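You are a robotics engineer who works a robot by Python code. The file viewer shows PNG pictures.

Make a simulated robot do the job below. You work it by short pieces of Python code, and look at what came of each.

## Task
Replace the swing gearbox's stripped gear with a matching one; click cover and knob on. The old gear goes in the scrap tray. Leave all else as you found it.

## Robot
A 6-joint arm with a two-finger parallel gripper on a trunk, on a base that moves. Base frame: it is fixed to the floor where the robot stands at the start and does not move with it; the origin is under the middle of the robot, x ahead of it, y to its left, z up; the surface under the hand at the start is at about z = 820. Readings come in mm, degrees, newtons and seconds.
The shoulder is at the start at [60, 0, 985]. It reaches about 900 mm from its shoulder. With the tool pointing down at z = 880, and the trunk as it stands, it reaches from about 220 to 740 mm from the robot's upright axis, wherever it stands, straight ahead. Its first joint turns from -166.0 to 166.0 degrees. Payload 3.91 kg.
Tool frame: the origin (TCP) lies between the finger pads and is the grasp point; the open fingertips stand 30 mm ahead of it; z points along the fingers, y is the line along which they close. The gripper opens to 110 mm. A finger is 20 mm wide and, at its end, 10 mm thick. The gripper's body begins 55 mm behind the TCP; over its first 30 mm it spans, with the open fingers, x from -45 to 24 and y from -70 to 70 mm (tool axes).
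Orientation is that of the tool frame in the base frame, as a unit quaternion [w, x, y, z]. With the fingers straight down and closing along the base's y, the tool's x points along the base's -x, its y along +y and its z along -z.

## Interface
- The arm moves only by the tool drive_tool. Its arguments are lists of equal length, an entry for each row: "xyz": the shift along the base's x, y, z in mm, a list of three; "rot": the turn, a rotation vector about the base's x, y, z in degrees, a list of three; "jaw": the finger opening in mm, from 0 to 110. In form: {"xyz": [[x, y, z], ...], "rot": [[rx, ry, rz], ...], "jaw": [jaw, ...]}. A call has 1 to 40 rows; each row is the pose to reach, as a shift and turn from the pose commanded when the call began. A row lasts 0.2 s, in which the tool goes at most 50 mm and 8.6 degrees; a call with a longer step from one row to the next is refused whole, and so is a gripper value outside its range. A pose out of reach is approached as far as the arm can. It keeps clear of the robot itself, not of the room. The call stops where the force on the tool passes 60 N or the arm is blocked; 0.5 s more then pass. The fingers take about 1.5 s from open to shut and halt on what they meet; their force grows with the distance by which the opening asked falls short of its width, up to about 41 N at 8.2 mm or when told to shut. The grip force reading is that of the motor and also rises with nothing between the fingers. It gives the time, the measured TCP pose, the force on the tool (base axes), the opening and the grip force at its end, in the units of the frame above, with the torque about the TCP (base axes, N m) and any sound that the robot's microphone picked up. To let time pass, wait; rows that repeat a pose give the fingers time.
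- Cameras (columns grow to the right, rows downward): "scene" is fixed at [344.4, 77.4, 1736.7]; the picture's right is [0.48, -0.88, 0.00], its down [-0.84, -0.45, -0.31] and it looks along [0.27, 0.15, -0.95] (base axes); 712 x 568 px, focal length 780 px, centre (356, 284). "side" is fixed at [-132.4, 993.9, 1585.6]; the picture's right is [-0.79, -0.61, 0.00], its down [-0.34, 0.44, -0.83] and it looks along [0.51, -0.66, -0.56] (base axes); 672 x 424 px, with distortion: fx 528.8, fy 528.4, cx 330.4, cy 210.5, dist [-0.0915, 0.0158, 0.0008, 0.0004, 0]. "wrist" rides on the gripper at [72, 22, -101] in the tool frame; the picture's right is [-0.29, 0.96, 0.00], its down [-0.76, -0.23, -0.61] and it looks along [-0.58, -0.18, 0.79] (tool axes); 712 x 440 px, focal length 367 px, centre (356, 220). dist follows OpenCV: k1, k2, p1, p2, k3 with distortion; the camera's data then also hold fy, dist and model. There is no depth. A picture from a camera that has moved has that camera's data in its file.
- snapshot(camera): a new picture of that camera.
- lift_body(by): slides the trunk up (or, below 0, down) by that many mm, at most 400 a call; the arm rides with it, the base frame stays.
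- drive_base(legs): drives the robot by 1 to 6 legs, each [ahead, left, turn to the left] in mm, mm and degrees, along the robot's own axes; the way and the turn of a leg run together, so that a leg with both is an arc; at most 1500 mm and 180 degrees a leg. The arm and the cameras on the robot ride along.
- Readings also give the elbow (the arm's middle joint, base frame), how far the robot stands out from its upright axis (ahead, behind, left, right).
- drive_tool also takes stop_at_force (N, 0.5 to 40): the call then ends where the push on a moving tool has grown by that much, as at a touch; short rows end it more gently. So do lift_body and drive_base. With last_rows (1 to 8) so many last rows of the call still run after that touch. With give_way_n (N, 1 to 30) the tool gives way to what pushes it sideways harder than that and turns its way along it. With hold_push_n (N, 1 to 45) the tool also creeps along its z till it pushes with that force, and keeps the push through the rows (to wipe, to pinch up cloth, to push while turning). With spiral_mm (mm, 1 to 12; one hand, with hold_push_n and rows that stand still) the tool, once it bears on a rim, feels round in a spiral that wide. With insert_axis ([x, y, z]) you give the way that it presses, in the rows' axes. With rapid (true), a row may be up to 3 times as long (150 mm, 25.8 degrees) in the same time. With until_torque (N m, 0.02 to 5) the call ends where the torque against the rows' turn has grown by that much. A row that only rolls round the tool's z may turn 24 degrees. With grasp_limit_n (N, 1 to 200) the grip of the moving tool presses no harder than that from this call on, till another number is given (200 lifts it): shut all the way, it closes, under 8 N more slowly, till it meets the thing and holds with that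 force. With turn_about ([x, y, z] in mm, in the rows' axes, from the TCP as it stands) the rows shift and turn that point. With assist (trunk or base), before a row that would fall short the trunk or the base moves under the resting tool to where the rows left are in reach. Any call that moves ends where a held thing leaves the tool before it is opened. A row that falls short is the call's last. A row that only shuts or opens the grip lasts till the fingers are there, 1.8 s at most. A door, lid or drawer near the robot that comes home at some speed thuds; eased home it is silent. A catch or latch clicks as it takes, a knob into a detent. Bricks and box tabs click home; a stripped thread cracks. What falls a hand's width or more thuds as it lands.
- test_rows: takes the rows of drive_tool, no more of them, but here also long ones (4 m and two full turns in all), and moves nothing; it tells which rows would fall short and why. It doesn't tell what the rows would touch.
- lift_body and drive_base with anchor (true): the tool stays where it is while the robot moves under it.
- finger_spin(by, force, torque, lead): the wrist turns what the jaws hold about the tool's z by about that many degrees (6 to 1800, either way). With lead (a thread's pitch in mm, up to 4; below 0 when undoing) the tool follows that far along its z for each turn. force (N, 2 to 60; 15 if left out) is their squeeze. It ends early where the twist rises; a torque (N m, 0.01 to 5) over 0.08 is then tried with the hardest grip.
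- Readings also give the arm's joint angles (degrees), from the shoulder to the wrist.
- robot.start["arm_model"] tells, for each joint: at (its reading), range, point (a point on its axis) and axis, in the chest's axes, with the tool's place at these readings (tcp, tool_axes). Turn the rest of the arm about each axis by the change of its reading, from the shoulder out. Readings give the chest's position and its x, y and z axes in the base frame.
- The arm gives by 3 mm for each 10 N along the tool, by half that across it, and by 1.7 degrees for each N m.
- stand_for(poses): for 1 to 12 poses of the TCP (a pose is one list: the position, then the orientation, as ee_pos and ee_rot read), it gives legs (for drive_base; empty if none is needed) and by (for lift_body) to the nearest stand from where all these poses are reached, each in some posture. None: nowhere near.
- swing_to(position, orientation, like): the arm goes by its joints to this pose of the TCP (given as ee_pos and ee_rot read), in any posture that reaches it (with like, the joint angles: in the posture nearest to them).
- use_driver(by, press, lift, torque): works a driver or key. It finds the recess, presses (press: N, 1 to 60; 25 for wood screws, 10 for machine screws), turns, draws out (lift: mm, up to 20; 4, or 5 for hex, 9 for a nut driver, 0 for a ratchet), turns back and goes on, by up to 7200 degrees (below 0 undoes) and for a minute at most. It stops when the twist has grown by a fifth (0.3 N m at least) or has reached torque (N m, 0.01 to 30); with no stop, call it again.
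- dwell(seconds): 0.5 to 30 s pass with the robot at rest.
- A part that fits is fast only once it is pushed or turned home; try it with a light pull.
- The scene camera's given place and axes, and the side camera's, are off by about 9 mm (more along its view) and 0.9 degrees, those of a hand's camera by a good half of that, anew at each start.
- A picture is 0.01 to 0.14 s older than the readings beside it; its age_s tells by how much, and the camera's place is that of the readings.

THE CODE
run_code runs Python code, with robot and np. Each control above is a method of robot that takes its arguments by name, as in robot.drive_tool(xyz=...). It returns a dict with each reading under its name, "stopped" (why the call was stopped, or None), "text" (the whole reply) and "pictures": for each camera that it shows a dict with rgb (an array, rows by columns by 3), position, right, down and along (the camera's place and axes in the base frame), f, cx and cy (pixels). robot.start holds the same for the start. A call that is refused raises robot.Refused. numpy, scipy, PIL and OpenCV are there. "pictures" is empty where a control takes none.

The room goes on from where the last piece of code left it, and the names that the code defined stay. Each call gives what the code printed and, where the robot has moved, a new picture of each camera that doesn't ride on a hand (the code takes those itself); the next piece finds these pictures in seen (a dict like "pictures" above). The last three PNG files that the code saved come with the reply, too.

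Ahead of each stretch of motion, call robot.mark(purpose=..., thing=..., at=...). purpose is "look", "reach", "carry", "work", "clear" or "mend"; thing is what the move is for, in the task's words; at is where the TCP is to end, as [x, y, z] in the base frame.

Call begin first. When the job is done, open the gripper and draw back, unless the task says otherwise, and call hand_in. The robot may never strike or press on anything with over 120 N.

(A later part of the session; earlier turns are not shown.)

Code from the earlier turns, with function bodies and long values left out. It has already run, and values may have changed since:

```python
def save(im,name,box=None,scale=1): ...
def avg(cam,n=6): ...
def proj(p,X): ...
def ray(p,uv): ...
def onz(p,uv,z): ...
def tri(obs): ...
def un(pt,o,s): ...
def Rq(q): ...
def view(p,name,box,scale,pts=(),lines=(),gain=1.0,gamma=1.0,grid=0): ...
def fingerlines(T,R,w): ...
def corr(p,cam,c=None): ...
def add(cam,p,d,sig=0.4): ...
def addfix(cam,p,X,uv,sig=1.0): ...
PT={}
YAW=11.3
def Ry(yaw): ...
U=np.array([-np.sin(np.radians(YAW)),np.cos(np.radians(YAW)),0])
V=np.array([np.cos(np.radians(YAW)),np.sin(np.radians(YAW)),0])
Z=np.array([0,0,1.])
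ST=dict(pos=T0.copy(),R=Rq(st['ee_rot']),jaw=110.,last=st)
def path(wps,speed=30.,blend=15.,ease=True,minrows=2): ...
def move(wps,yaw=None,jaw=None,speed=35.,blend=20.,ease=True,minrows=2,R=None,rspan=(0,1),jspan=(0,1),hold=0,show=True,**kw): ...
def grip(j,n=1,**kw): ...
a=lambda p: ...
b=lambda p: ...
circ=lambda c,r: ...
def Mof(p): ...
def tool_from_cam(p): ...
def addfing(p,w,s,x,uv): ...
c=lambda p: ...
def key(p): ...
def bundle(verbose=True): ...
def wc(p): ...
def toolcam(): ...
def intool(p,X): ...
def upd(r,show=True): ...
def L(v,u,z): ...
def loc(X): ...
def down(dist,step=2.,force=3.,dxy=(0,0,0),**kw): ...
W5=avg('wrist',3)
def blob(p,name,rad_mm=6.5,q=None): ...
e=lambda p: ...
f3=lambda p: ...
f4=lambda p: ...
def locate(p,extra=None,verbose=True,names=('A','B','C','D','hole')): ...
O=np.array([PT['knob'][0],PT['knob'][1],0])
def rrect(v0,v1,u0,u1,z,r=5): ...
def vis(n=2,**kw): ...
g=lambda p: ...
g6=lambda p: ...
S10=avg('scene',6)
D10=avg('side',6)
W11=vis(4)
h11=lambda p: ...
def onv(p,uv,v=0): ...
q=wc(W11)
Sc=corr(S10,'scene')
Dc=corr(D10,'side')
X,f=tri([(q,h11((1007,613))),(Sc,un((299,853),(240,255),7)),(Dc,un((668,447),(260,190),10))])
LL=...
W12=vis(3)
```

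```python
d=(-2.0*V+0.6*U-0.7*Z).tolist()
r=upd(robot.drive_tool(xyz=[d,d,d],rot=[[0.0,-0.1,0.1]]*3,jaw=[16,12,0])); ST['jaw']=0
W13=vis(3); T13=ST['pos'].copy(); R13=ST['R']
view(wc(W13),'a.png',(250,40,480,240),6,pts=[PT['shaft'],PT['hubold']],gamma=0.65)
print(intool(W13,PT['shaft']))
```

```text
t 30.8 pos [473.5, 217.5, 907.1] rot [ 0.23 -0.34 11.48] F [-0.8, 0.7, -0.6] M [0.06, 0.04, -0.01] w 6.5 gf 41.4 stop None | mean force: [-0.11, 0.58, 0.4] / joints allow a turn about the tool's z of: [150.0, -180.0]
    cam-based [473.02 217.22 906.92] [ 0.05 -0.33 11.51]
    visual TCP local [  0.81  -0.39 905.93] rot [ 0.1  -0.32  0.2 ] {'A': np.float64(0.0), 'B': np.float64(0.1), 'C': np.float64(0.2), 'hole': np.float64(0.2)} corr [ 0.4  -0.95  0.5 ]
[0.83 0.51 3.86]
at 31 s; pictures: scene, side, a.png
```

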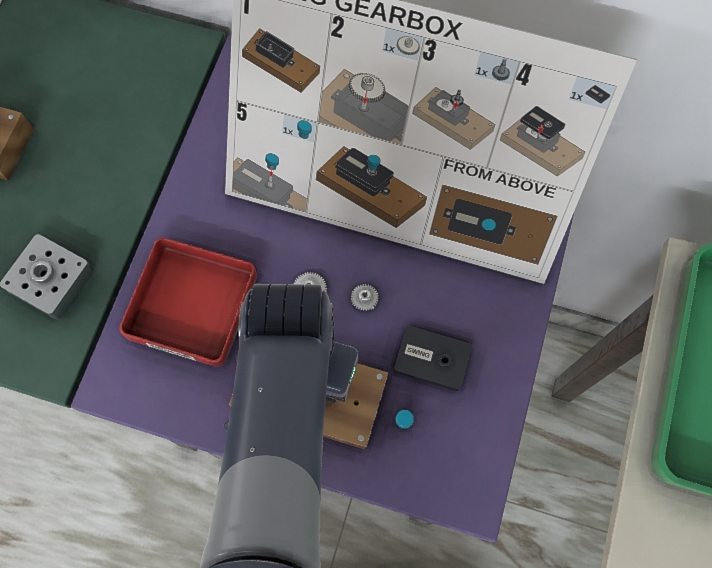

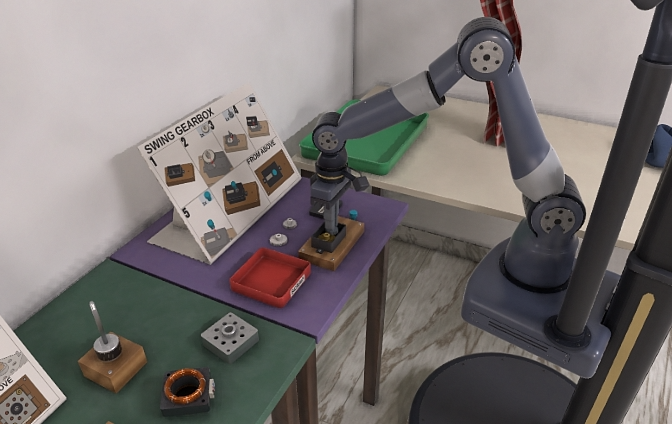

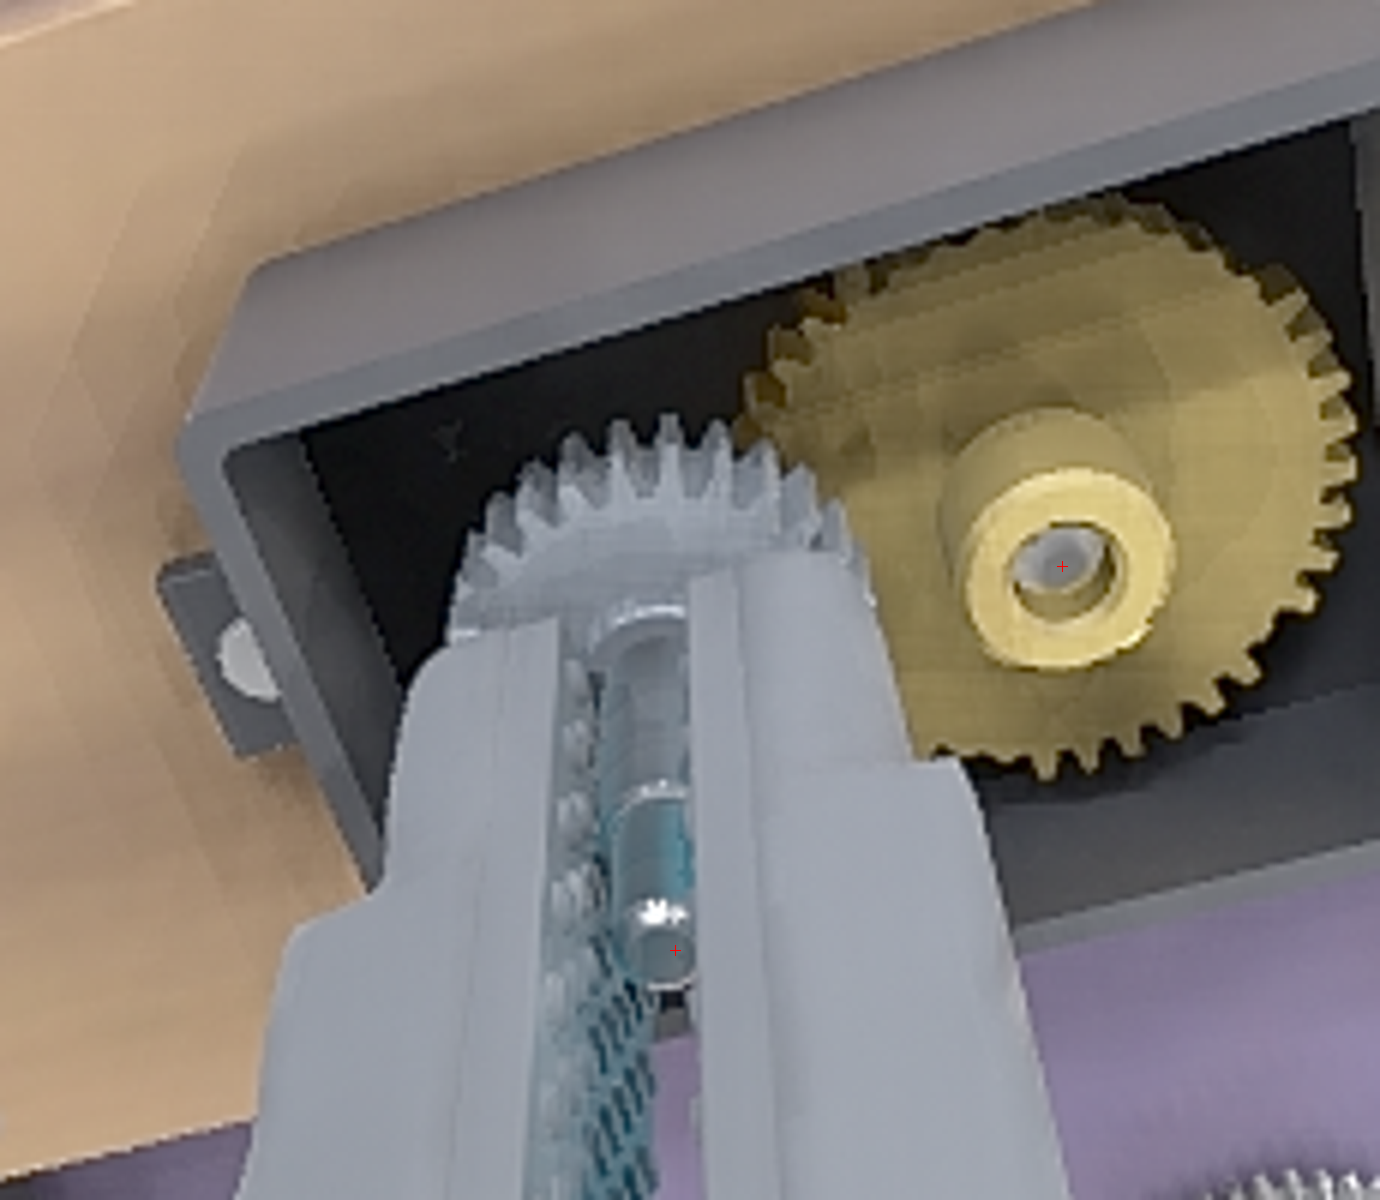

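```python
robot.mark(purpose='carry',thing='shaft gear',at=L(-0.4,-60.9,903).round(1).tolist())
zs=[2,5,9,14,19,24,29,34,39,43,46]
r=upd(robot.drive_tool(xyz=[[0,0,z] for z in zs],rot=[[0,0,0]]*len(zs),jaw=[0]*len(zs),stop_at_force=15))
W14=vis(4); T14=ST['pos'].copy()
view(wc(W14),'a.png',(250,20,480,240),5,pts=[PT['hubold']],gamma=0.55)
D14=avg('side',8); Dc=corr(D14,'side')
view(Dc,'b.png',(305,185,355,255),16,gamma=0.7,pts=[T14-Z*k for k in (30,40,50,60,70)])
```

```text
t 33.5 pos [470.7, 218.4, 951.5] rot [ 0.11 -0.34 11.48] F [0.5, 0.2, -1.5] M [-0.01, 0.0, -0.02] w 6.5 gf 41.8 stop None | joints allow a turn about the tool's z of: [150.0, -180.0]
    cam-based [471.16 217.67 951.27] [ 0.01 -0.29 11.61]
    visual TCP local [ -0.42   0.61 951.06] rot [ 0.08 -0.29  0.27] {'A': np.float64(0.1), 'B': np.float64(0.1), 'C': np.float64(0.2), 'hole': np.float64(0.0)} corr [ 0.75 -0.16  0.14]
at 34 s; pictures: scene, side, a.png, b.png
```

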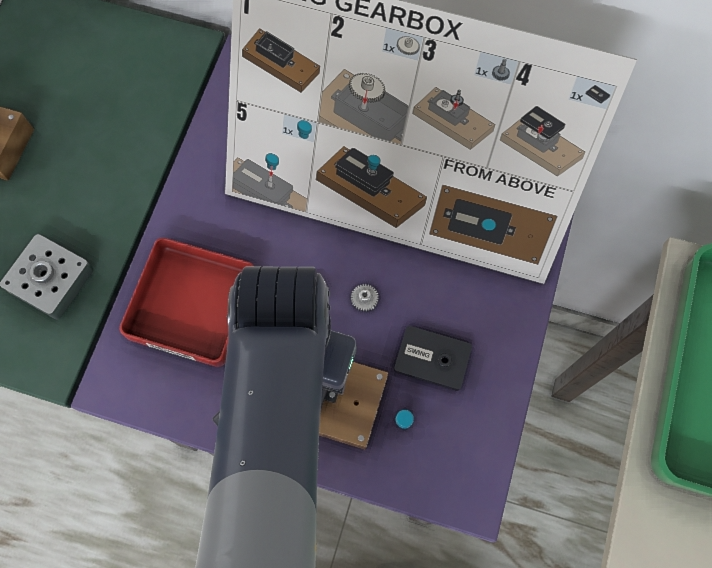

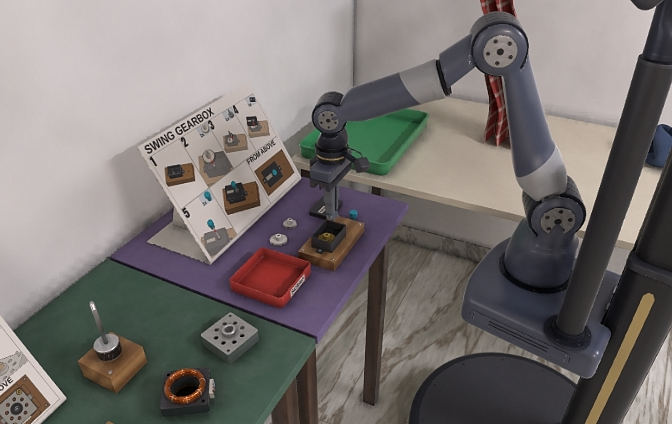

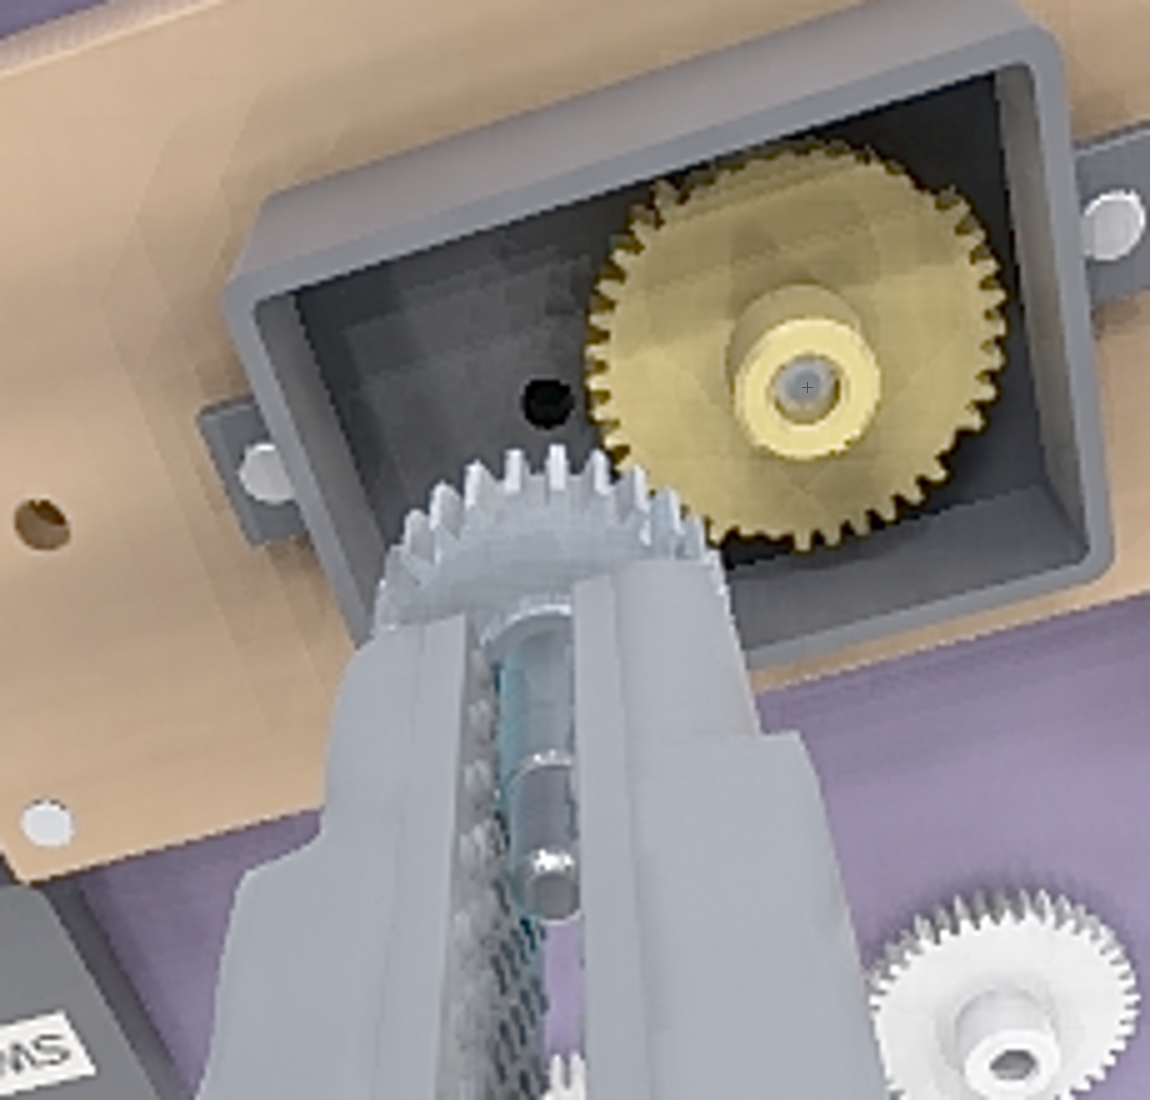

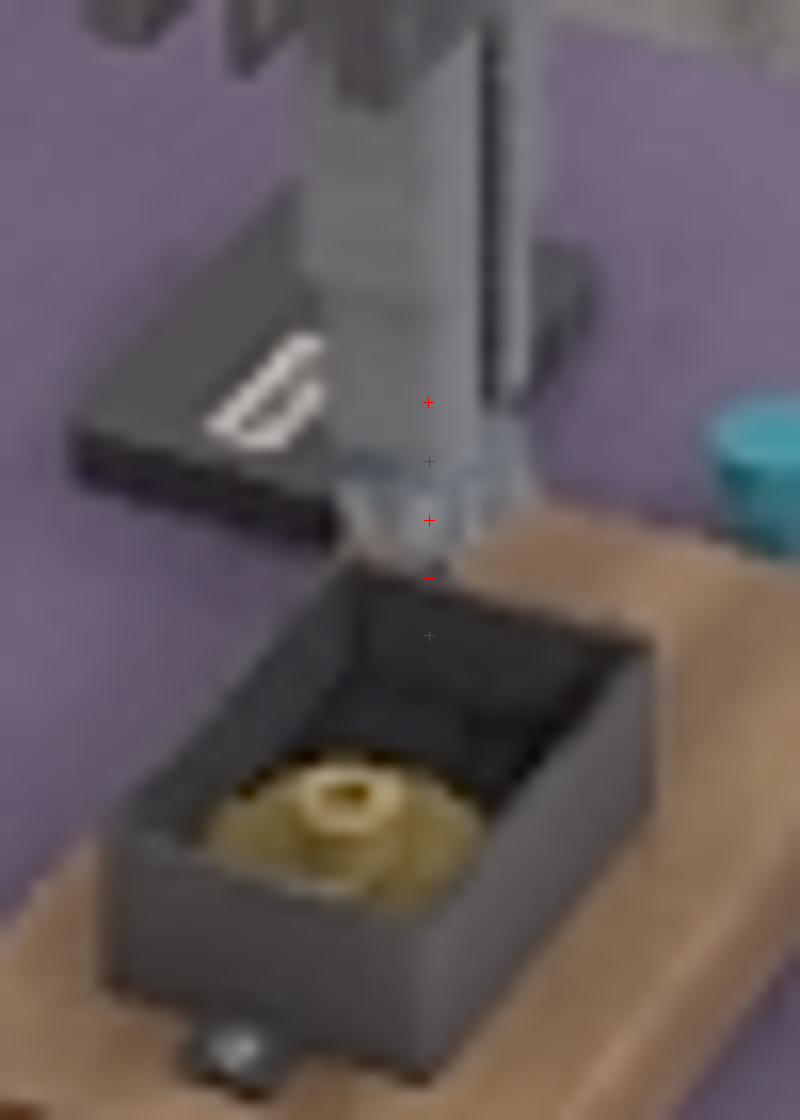

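```python
q=wc(W14); k14=lambda p:un(p,(250,20),5)
Xf=onv(q,k14((548,404))); print('floor hole',loc(Xf),'dia',np.linalg.norm(onz(q,k14((522,404)),Xf[2])-onz(q,k14((574,404)),Xf[2])))
print('park hole dia',np.linalg.norm(onz(wc(W5),e((507,605)),845.3)-onz(wc(W5),e((591,583)),845.3)),loc(PT['hole']))
stub=intool(W13,L(0,0,846)); print('stub in tool',stub,'top',intool(W13,PT['shaft']))
def tip(t): return ST['pos']+ST['R'].apply(t)
H=PT['hole'].copy()
tgt=H+Z*6-Ry(YAW).apply(stub)
r=move([[tgt[0],tgt[1],948],tgt],yaw=YAW,speed=18,blend=25,hold=1)
W15=vis(3); print('stub-hole',loc(tip(stub))-loc(H))
view(wc(W15),'a.png',(200,20,560,300),4,pts=[PT[k] for k in ('hole','B','C','earR')]+[tip(stub)],gamma=0.7)
```

```text
floor hole [  0.     0.37 853.29] dia 5.554668669644619
park hole dia 6.449615712622612 [ -0.23 -60.67 845.28]
stub in tool [ 1.16  0.36 59.93] top [0.83 0.51 3.86]
t 35.8 pos [484.5, 157.5, 913.1] rot [ 0.    0.23 11.02] F [0.0, -0.3, 0.3] M [-0.01, -0.01, -0.02] w 6.5 gf 41.1 stop None | joints allow a turn about the tool's z of: [160.0, -180.0]
    cam-based [483.82 157.5  911.62] [-0.1   0.16 11.01]
    visual TCP local [  0.55 -61.7  911.75] rot [-0.12  0.14 -0.29] {'C': np.float64(0.0)} corr [0.07 0.48 0.22]
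stub-hole [-0.54 -0.76  6.54]
at 36 s; pictures: scene, side, a.png
```

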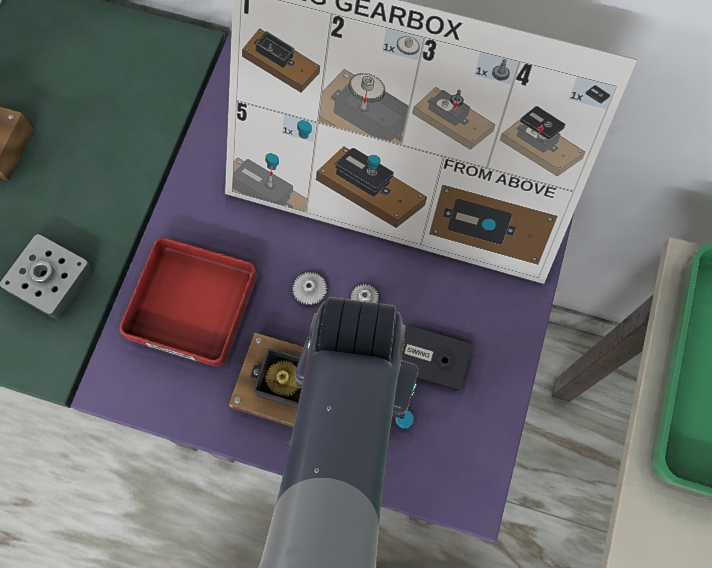

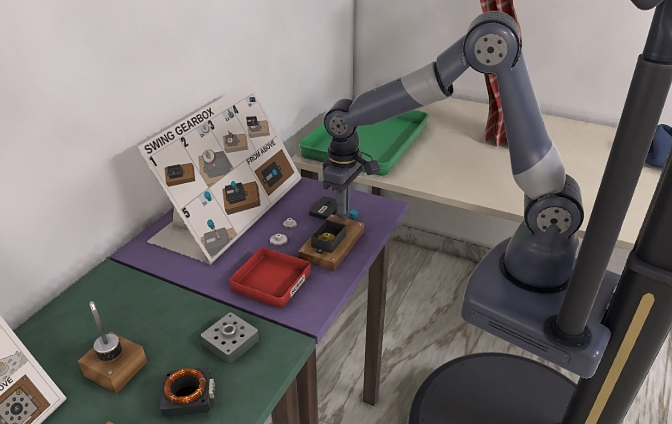

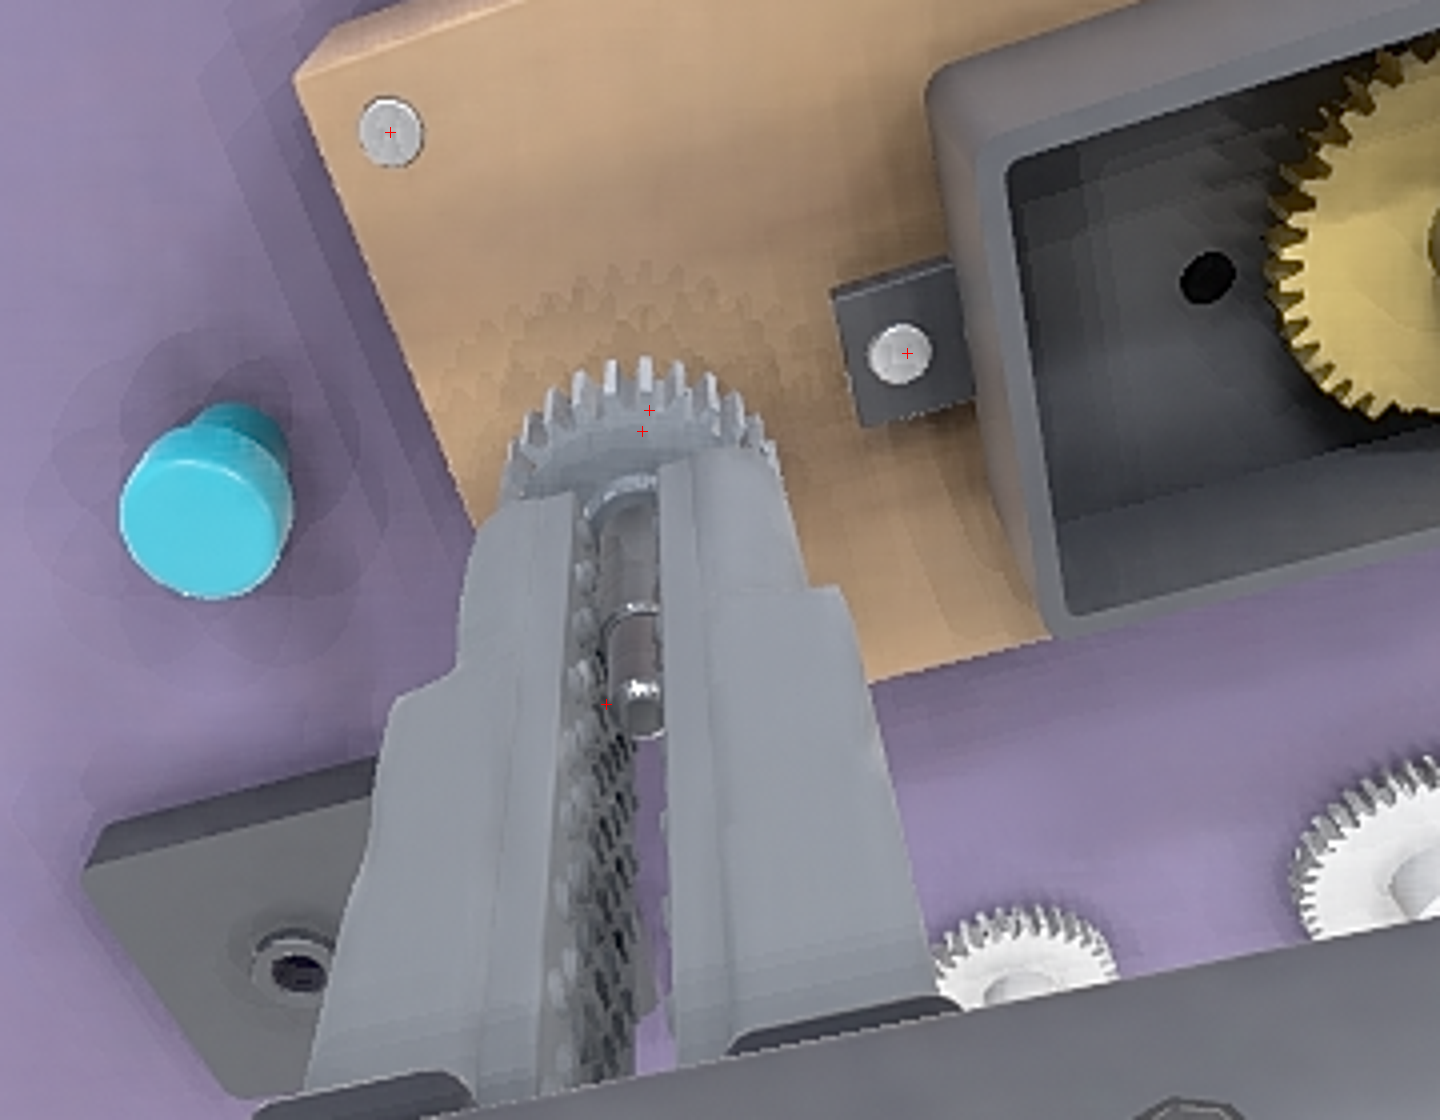

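```python
PT['floor']=L(0,0.2,853.2)
m15=lambda p:un(p,(200,20),4)
ST['pos'],ST['R']=locate(W15,extra=dict(earR=m15((902,354)),floor=m15((1208,278))),names=('C',))
err=H-tip(stub); err[2]=0; print('err local',err@V,err@U)
r=down(17,step=1.3,force=3,dxy=err*0.9)
W16=vis(3,names=('C',)); print('stub-hole',loc(tip(stub))-loc(H))
view(wc(W16),'a.png',(200,20,560,300),4,pts=[PT[k] for k in ('hole','B','C','earR','floor')]+[tip(stub)],gamma=0.7)
D16=avg('side',8); view(corr(D16,'side'),'b.png',(315,185,375,255),14,gamma=0.7)
```

```text
visual TCP local [  0.53 -61.53 912.13] rot [-0.11  0.14 -0.3 ] {'C': np.float64(0.2), 'earR': np.float64(0.9), 'floor': np.float64(0.3)} corr [ 0.23  0.67 -0.12]
err local 0.5542337739312656 0.5948129418002912
t 38.2 pos [486.2, 158.9, 904.6] rot [ 0.    0.23 11.02] F [-0.1, -0.1, -0.1] M [-0.02, -0.02, 0.0] w 6.5 gf 40.8 stop stopped in row 9: the force on the tool changed by as much as was asked; the commanded pose now lies on the row's line, as far along as the tool got | joints allow a turn about the tool's z of: [160.0, -180.0] / stopped in row 9: the force on the tool changed by as much as was asked; the commanded pose now lies on the row's line, as far along as the tool got
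    cam-based [485.93 159.22 904.39] [-0.11  0.27 10.98]
    visual TCP local [  2.12 -60.57 904.38] rot [-0.15  0.26 -0.32] {'C': np.float64(0.0)} corr [-0.3  -0.17 -0.13]
stub-hole [ 0.9   0.37 -0.82]
at 38 s; pictures: scene, side, a.png, b.png
```

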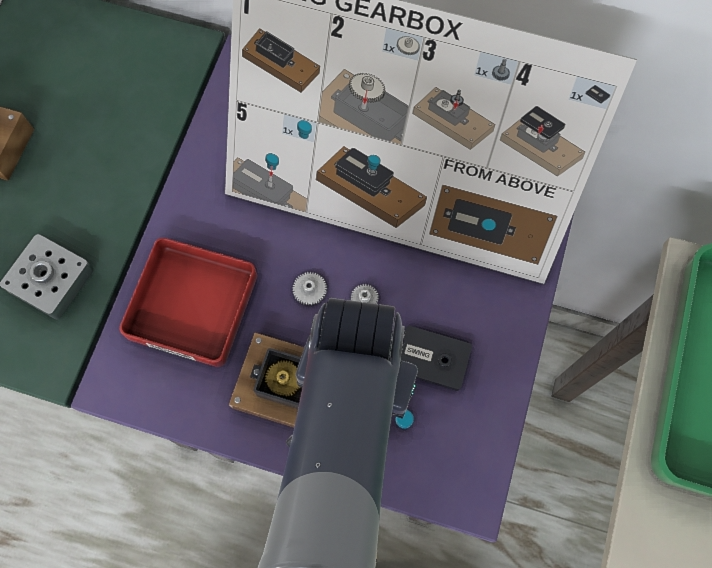

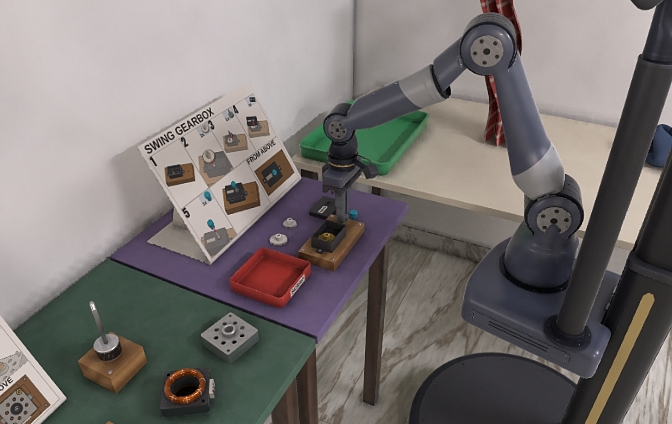

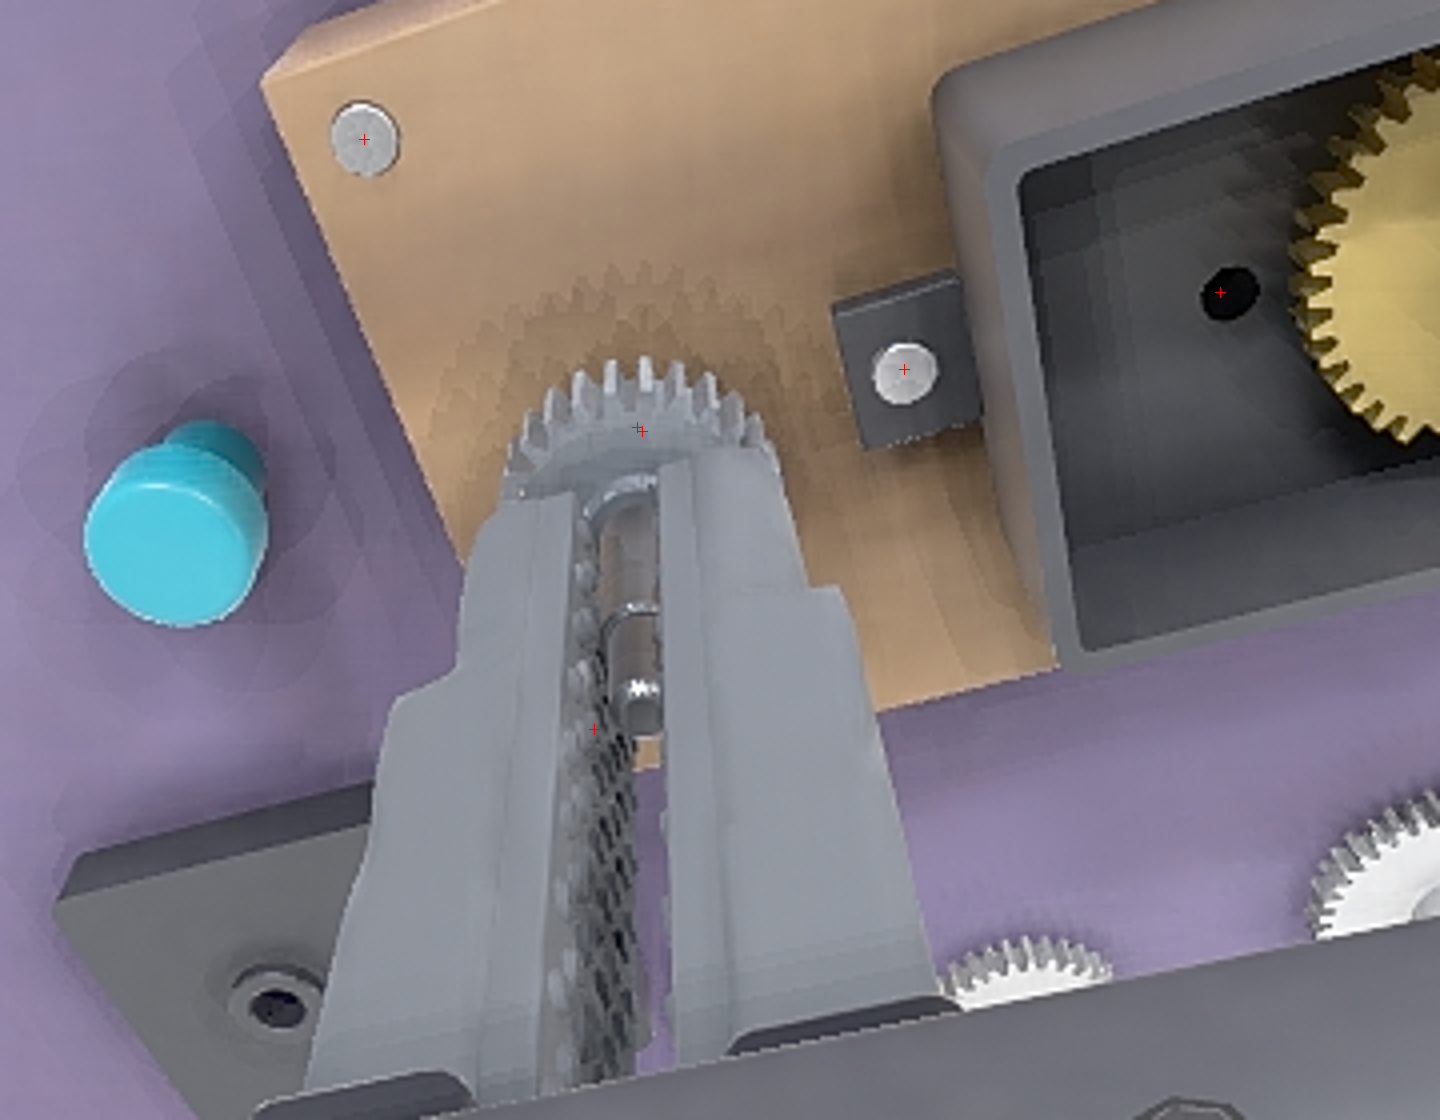

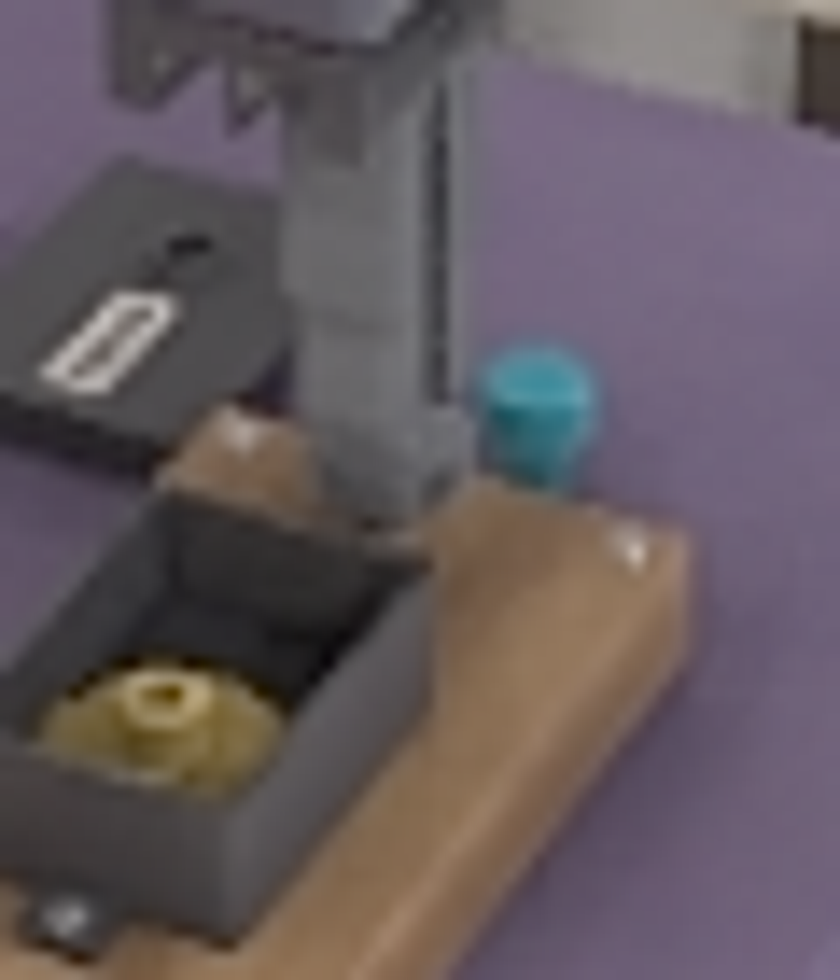

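```python
PT['earR']=PT['earR']-0.6*U
ST['pos'],ST['R']=locate(W16,extra=dict(earR=m15((905,373)),floor=m15((1230,293))),names=('C',))
err=H-tip(stub); print('err local',err@V,err@U,err[2]); err[2]=0
xyz=[(err+Z*0.3).tolist(),(err+Z*0.3).tolist()]+[(err-Z*1.2*k).tolist() for k in range(1,10)]
r=upd(robot.drive_tool(xyz=xyz,rot=[[0,0,0]]*len(xyz),jaw=[0]*len(xyz),stop_at_force=4))
W17=vis(3,names=('C',)); print('stub-hole',loc(tip(stub))-loc(H))
view(wc(W17),'a.png',(200,20,560,300),4,pts=[PT[k] for k in ('hole','B','C','earR','floor')]+[tip(stub)],gamma=0.7)
```

```text
visual TCP local [  2.4  -61.   902.87] rot [-0.15  0.26 -0.34] {'C': np.float64(0.1), 'earR': np.float64(0.1), 'floor': np.float64(0.2)} corr [-0.59 -0.76  1.31]
err local -1.1774331529927942 0.06476933445283305 2.3313601555040577
t 40.7 pos [486.0, 158.4, 897.2] rot [ 0.    0.23 11.02] F [0.6, 0.3, 2.2] M [-0.01, -0.05, 0.02] w 6.5 gf 40.6 stop stopped in row 10: the force on the tool changed by as much as was asked; the commanded pose now lies on the row's line, as far along as the tool got | joints allow a turn about the tool's z of: [160.0, -180.0] / stopped in row 10: the force on the tool changed by as much as was asked; the commanded pose now lies on the row's line, as far along as the tool got
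    cam-based [484.54 157.63 897.77] [-0.08  0.2  10.93]
    visual TCP local [  1.4  -60.57 897.69] rot [-0.08  0.18 -0.36] {'C': np.float64(0.1)} corr [1.16 0.18 0.25]
stub-hole [ 0.27  0.41 -7.52]
at 41 s; pictures: scene, side, a.png
```

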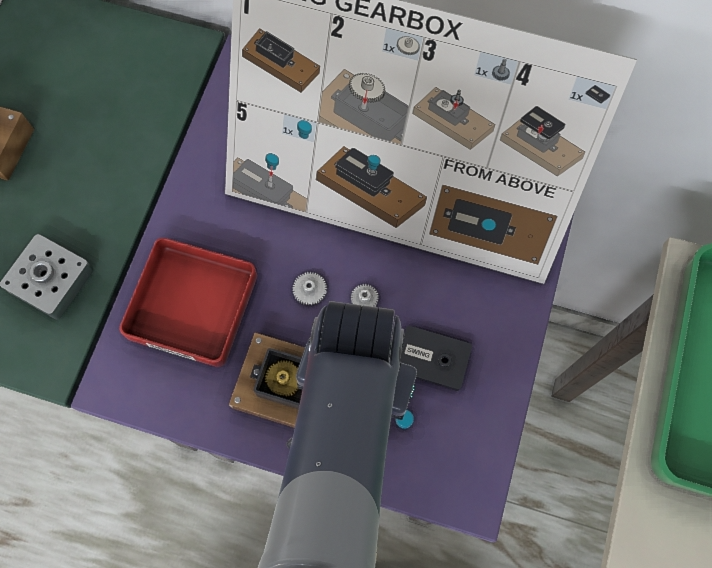

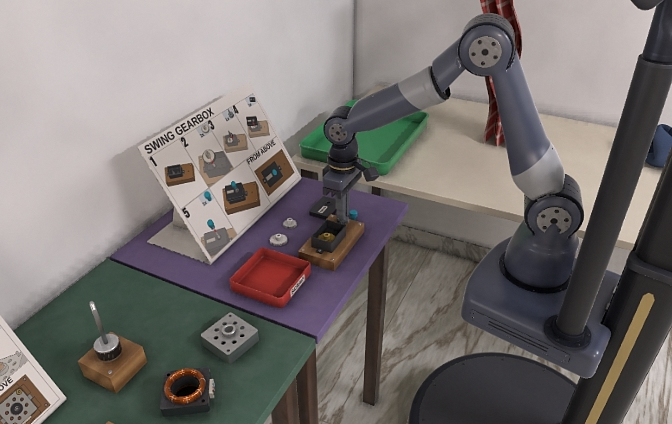

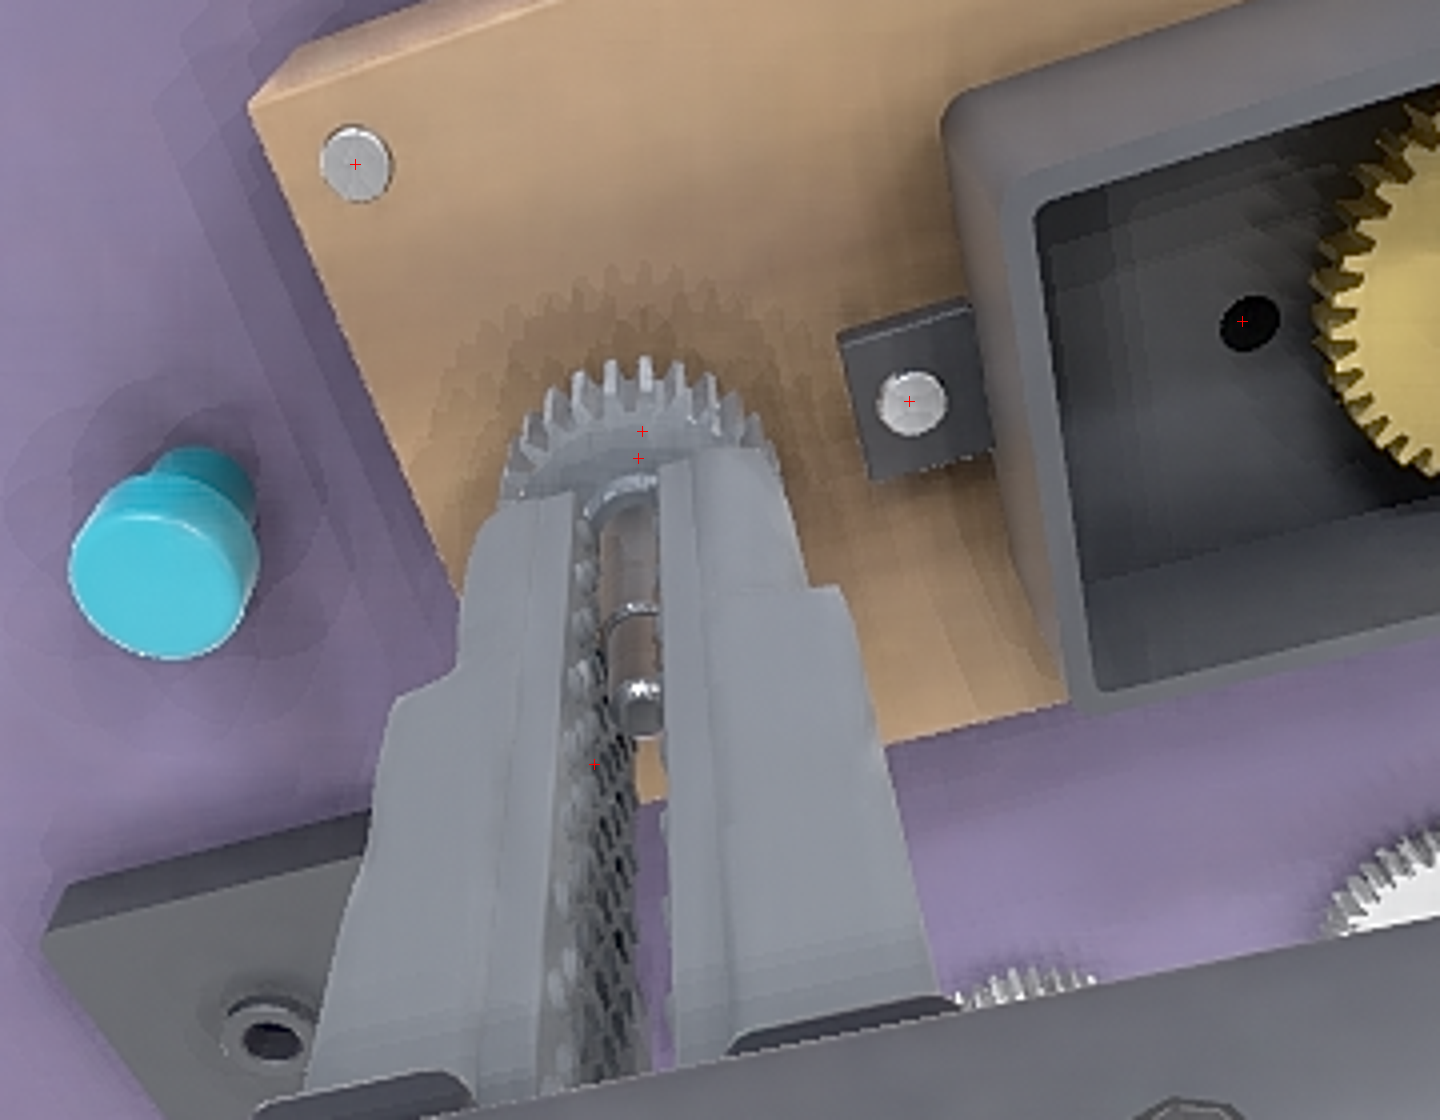

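```python
ST['pos'],ST['R']=locate(W17,extra=dict(earR=m15((912,403)),floor=m15((1250,323))),names=('C',))
Tp_set=ST['pos'].copy()
robot.mark(purpose='clear',thing='shaft gear',at=(ST['pos']+Z*38).round(1).tolist())
p0=ST['pos'].copy()
grip(20)
W17b=avg('wrist',2)
robot.mark(purpose='reach',thing='stripped gear',at=L(0,26.5,891.5).round(1).tolist())
ST['pos']=p0
r=move([p0+Z*50,L(0,26.5,942),L(0,26.5,909)],yaw=YAW,jaw=20,speed=26,blend=18,hold=1)
W18=vis(3); print('hub in tool',intool(W18,PT['hubold']))
view(wc(W18),'a.png',(130,20,490,300),4,pts=[PT[k] for k in ('A','D','earL','hubold','floor')],gamma=0.7)
view(W17b,'b.png',(280,80,440,240),5,gamma=0.8)
```

```text
visual TCP local [  1.62 -60.83 896.56] rot [-0.09  0.19 -0.36] {'C': np.float64(0.0), 'earR': np.float64(0.4), 'floor': np.float64(0.3)} corr [ 0.98 -0.27  1.32]
t 41.3 pos [485.9, 157.9, 896.9] rot [ 0.    0.23 11.02] F [0.8, -0.2, 0.3] M [-0.04, -0.03, -0.01] w 20.4 gf 0.2 stop None | mean force: [0.14, -0.15, 0.26] / joints allow a turn about the tool's z of: [160.0, -180.0]
    cam-based [484.48 157.15 897.43] [-0.12  0.24 10.94]
t 44.0 pos [465.1, 243.9, 908.2] rot [ 0.34  0.   11.48] F [-0.4, 0.1, -0.6] M [-0.02, -0.02, -0.01] w 20.4 gf 0.0 stop None | joints allow a turn about the tool's z of: [150.0, -190.0]
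    cam-based [465.3  243.26 908.76] [ 0.28  0.06 11.6 ]
    visual TCP local [ -1.84  26.44 908.86] rot [0.28 0.08 0.28] {'A': np.float64(0.0), 'B': np.float64(0.3), 'C': np.float64(0.2)} corr [ 0.18 -0.41 -0.43]
hub in tool [-1.76 -0.09 39.15]
at 44 s; pictures: scene, side, a.png, b.png
```

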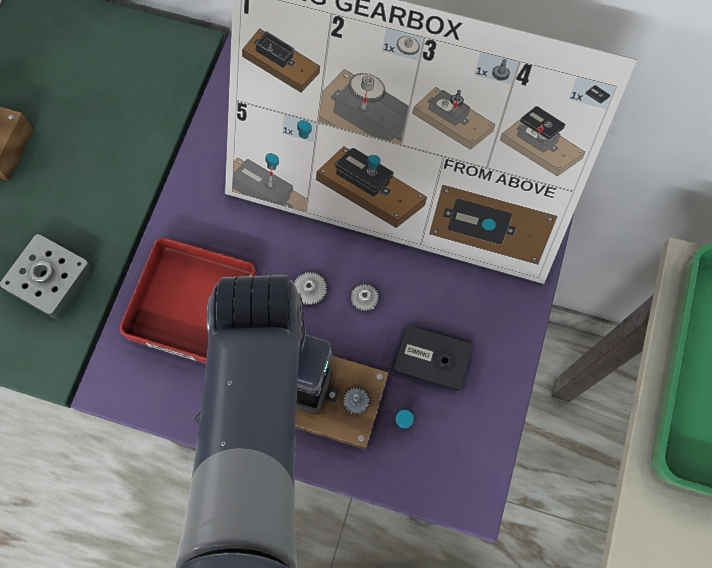

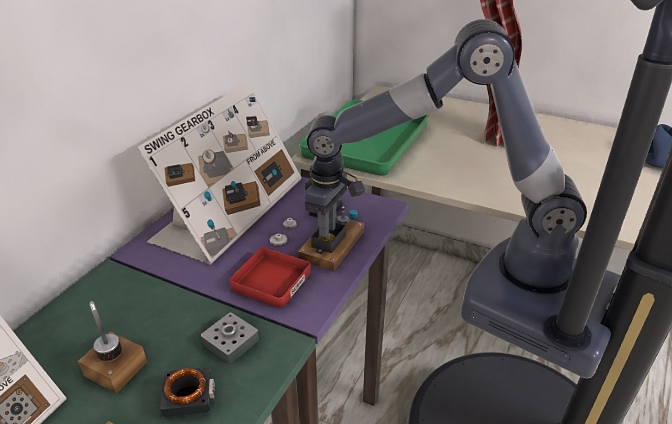

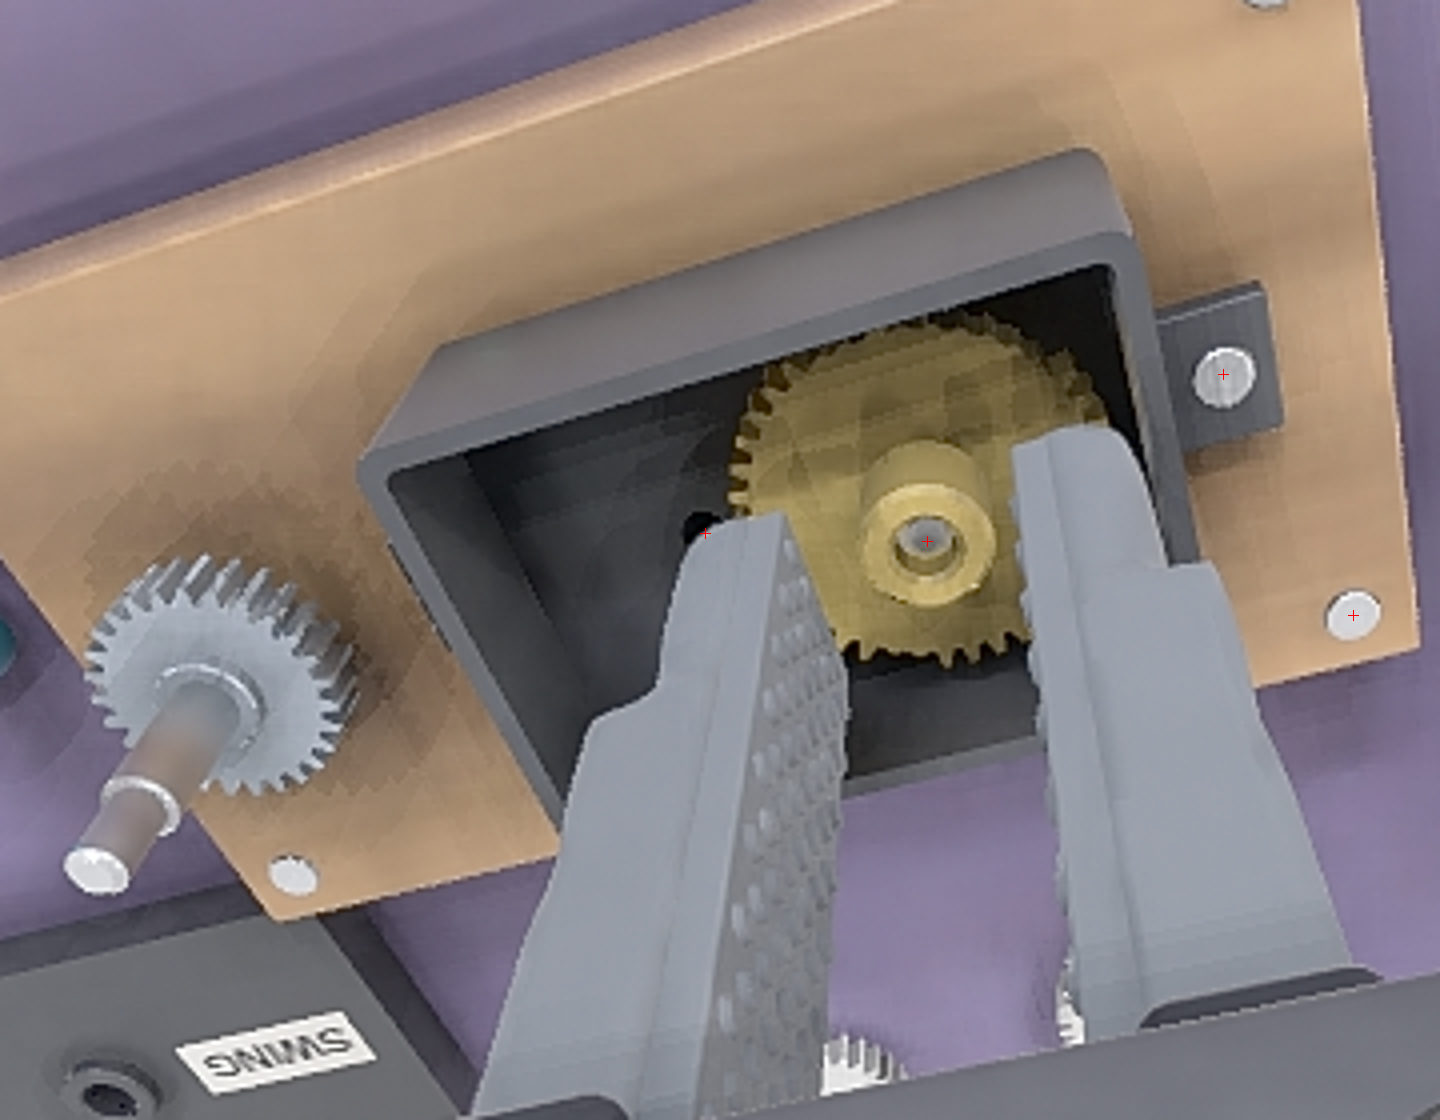

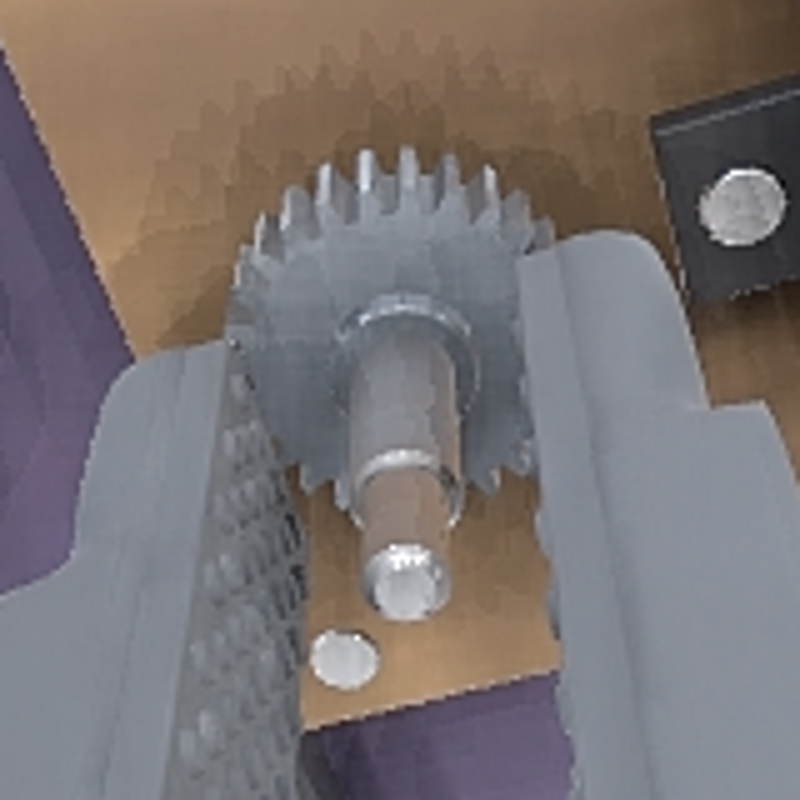

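```python
r=down(17,step=3.5,force=4,dxy=1.0*V)
W19=vis(3,names=('A','B','C','D')); hb=intool(W19,PT['hubold']); print('hub in tool',hb)
if r['stopped'] is None and abs(hb[1])<2:
    d=(U*hb[1]*0.8).tolist()
    r=upd(robot.drive_tool(xyz=[d,d],rot=[[0,0,0]]*2,jaw=[17,0])); ST['jaw']=0
W20=vis(3,names=('A','B','C','D')); print('hub in tool',intool(W20,PT['hubold']))
view(wc(W20),'a.png',(200,20,500,260),4.5,pts=[PT[k] for k in ('A','D','earL','hubold','floor')],gamma=0.7)
Sc=corr(S10,'scene')
print([loc(onz(Sc,uv,850)) for uv in [(160,239),(257,263),(221,365),(121,329)]])
print([loc(tri([(Sc,u1),(corr(D10,'side'),u2)])[0]) for u1,u2 in [((160,240),(230,280)),((256,264),(263,248)),((220,364),(310,263)),((122,329),(282,298))]])
```

```text
t 45.3 pos [468.8, 244.8, 892.7] rot [ 0.34  0.   11.48] F [0.1, -0.1, 0.1] M [-0.02, 0.01, 0.0] w 20.4 gf 0.0 stop None | joints allow a turn about the tool's z of: [150.0, -190.0]
    cam-based [467.2  242.9  892.04] [ 0.21  0.01 11.56]
    visual TCP local [  1.09  26.32 892.1 ] rot [0.23 0.01 0.27] {'A': np.float64(0.1), 'B': np.float64(0.2), 'C': np.float64(0.1)} corr [1.03 0.28 0.16]
hub in tool [ 1.2   0.15 22.41]
t 46.1 pos [468.5, 244.9, 893.1] rot [ 0.23  0.11 11.48] F [0.5, -0.6, -0.3] M [-0.01, -0.05, 0.05] w 12.9 gf 40.7 stop None | joints allow a turn about the tool's z of: [150.0, -190.0]
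    cam-based [466.91 243.   892.48] [ 0.1   0.07 11.57]
    visual TCP local [  0.77  26.57 892.36] rot [0.11 0.06 0.28] {'A': np.float64(0.0), 'B': np.float64(0.2), 'C': np.float64(0.2)} corr [1.11 0.09 0.26]
hub in tool [ 0.86 -0.06 22.67]
[array([121.88, 228.85, 850.  ]), array([127.  , 104.39, 850.  ]), array([ -4.6 , 102.79, 850.  ]), array([  1.67, 230.95, 850.  ])]
[array([121.96, 229.71, 846.71]), array([125.46, 105.6 , 845.77]), array([ -2.46, 105.49, 846.09]), array([  0.98, 229.7 , 848.67])]
at 46 s; pictures: scene, side, a.png
```

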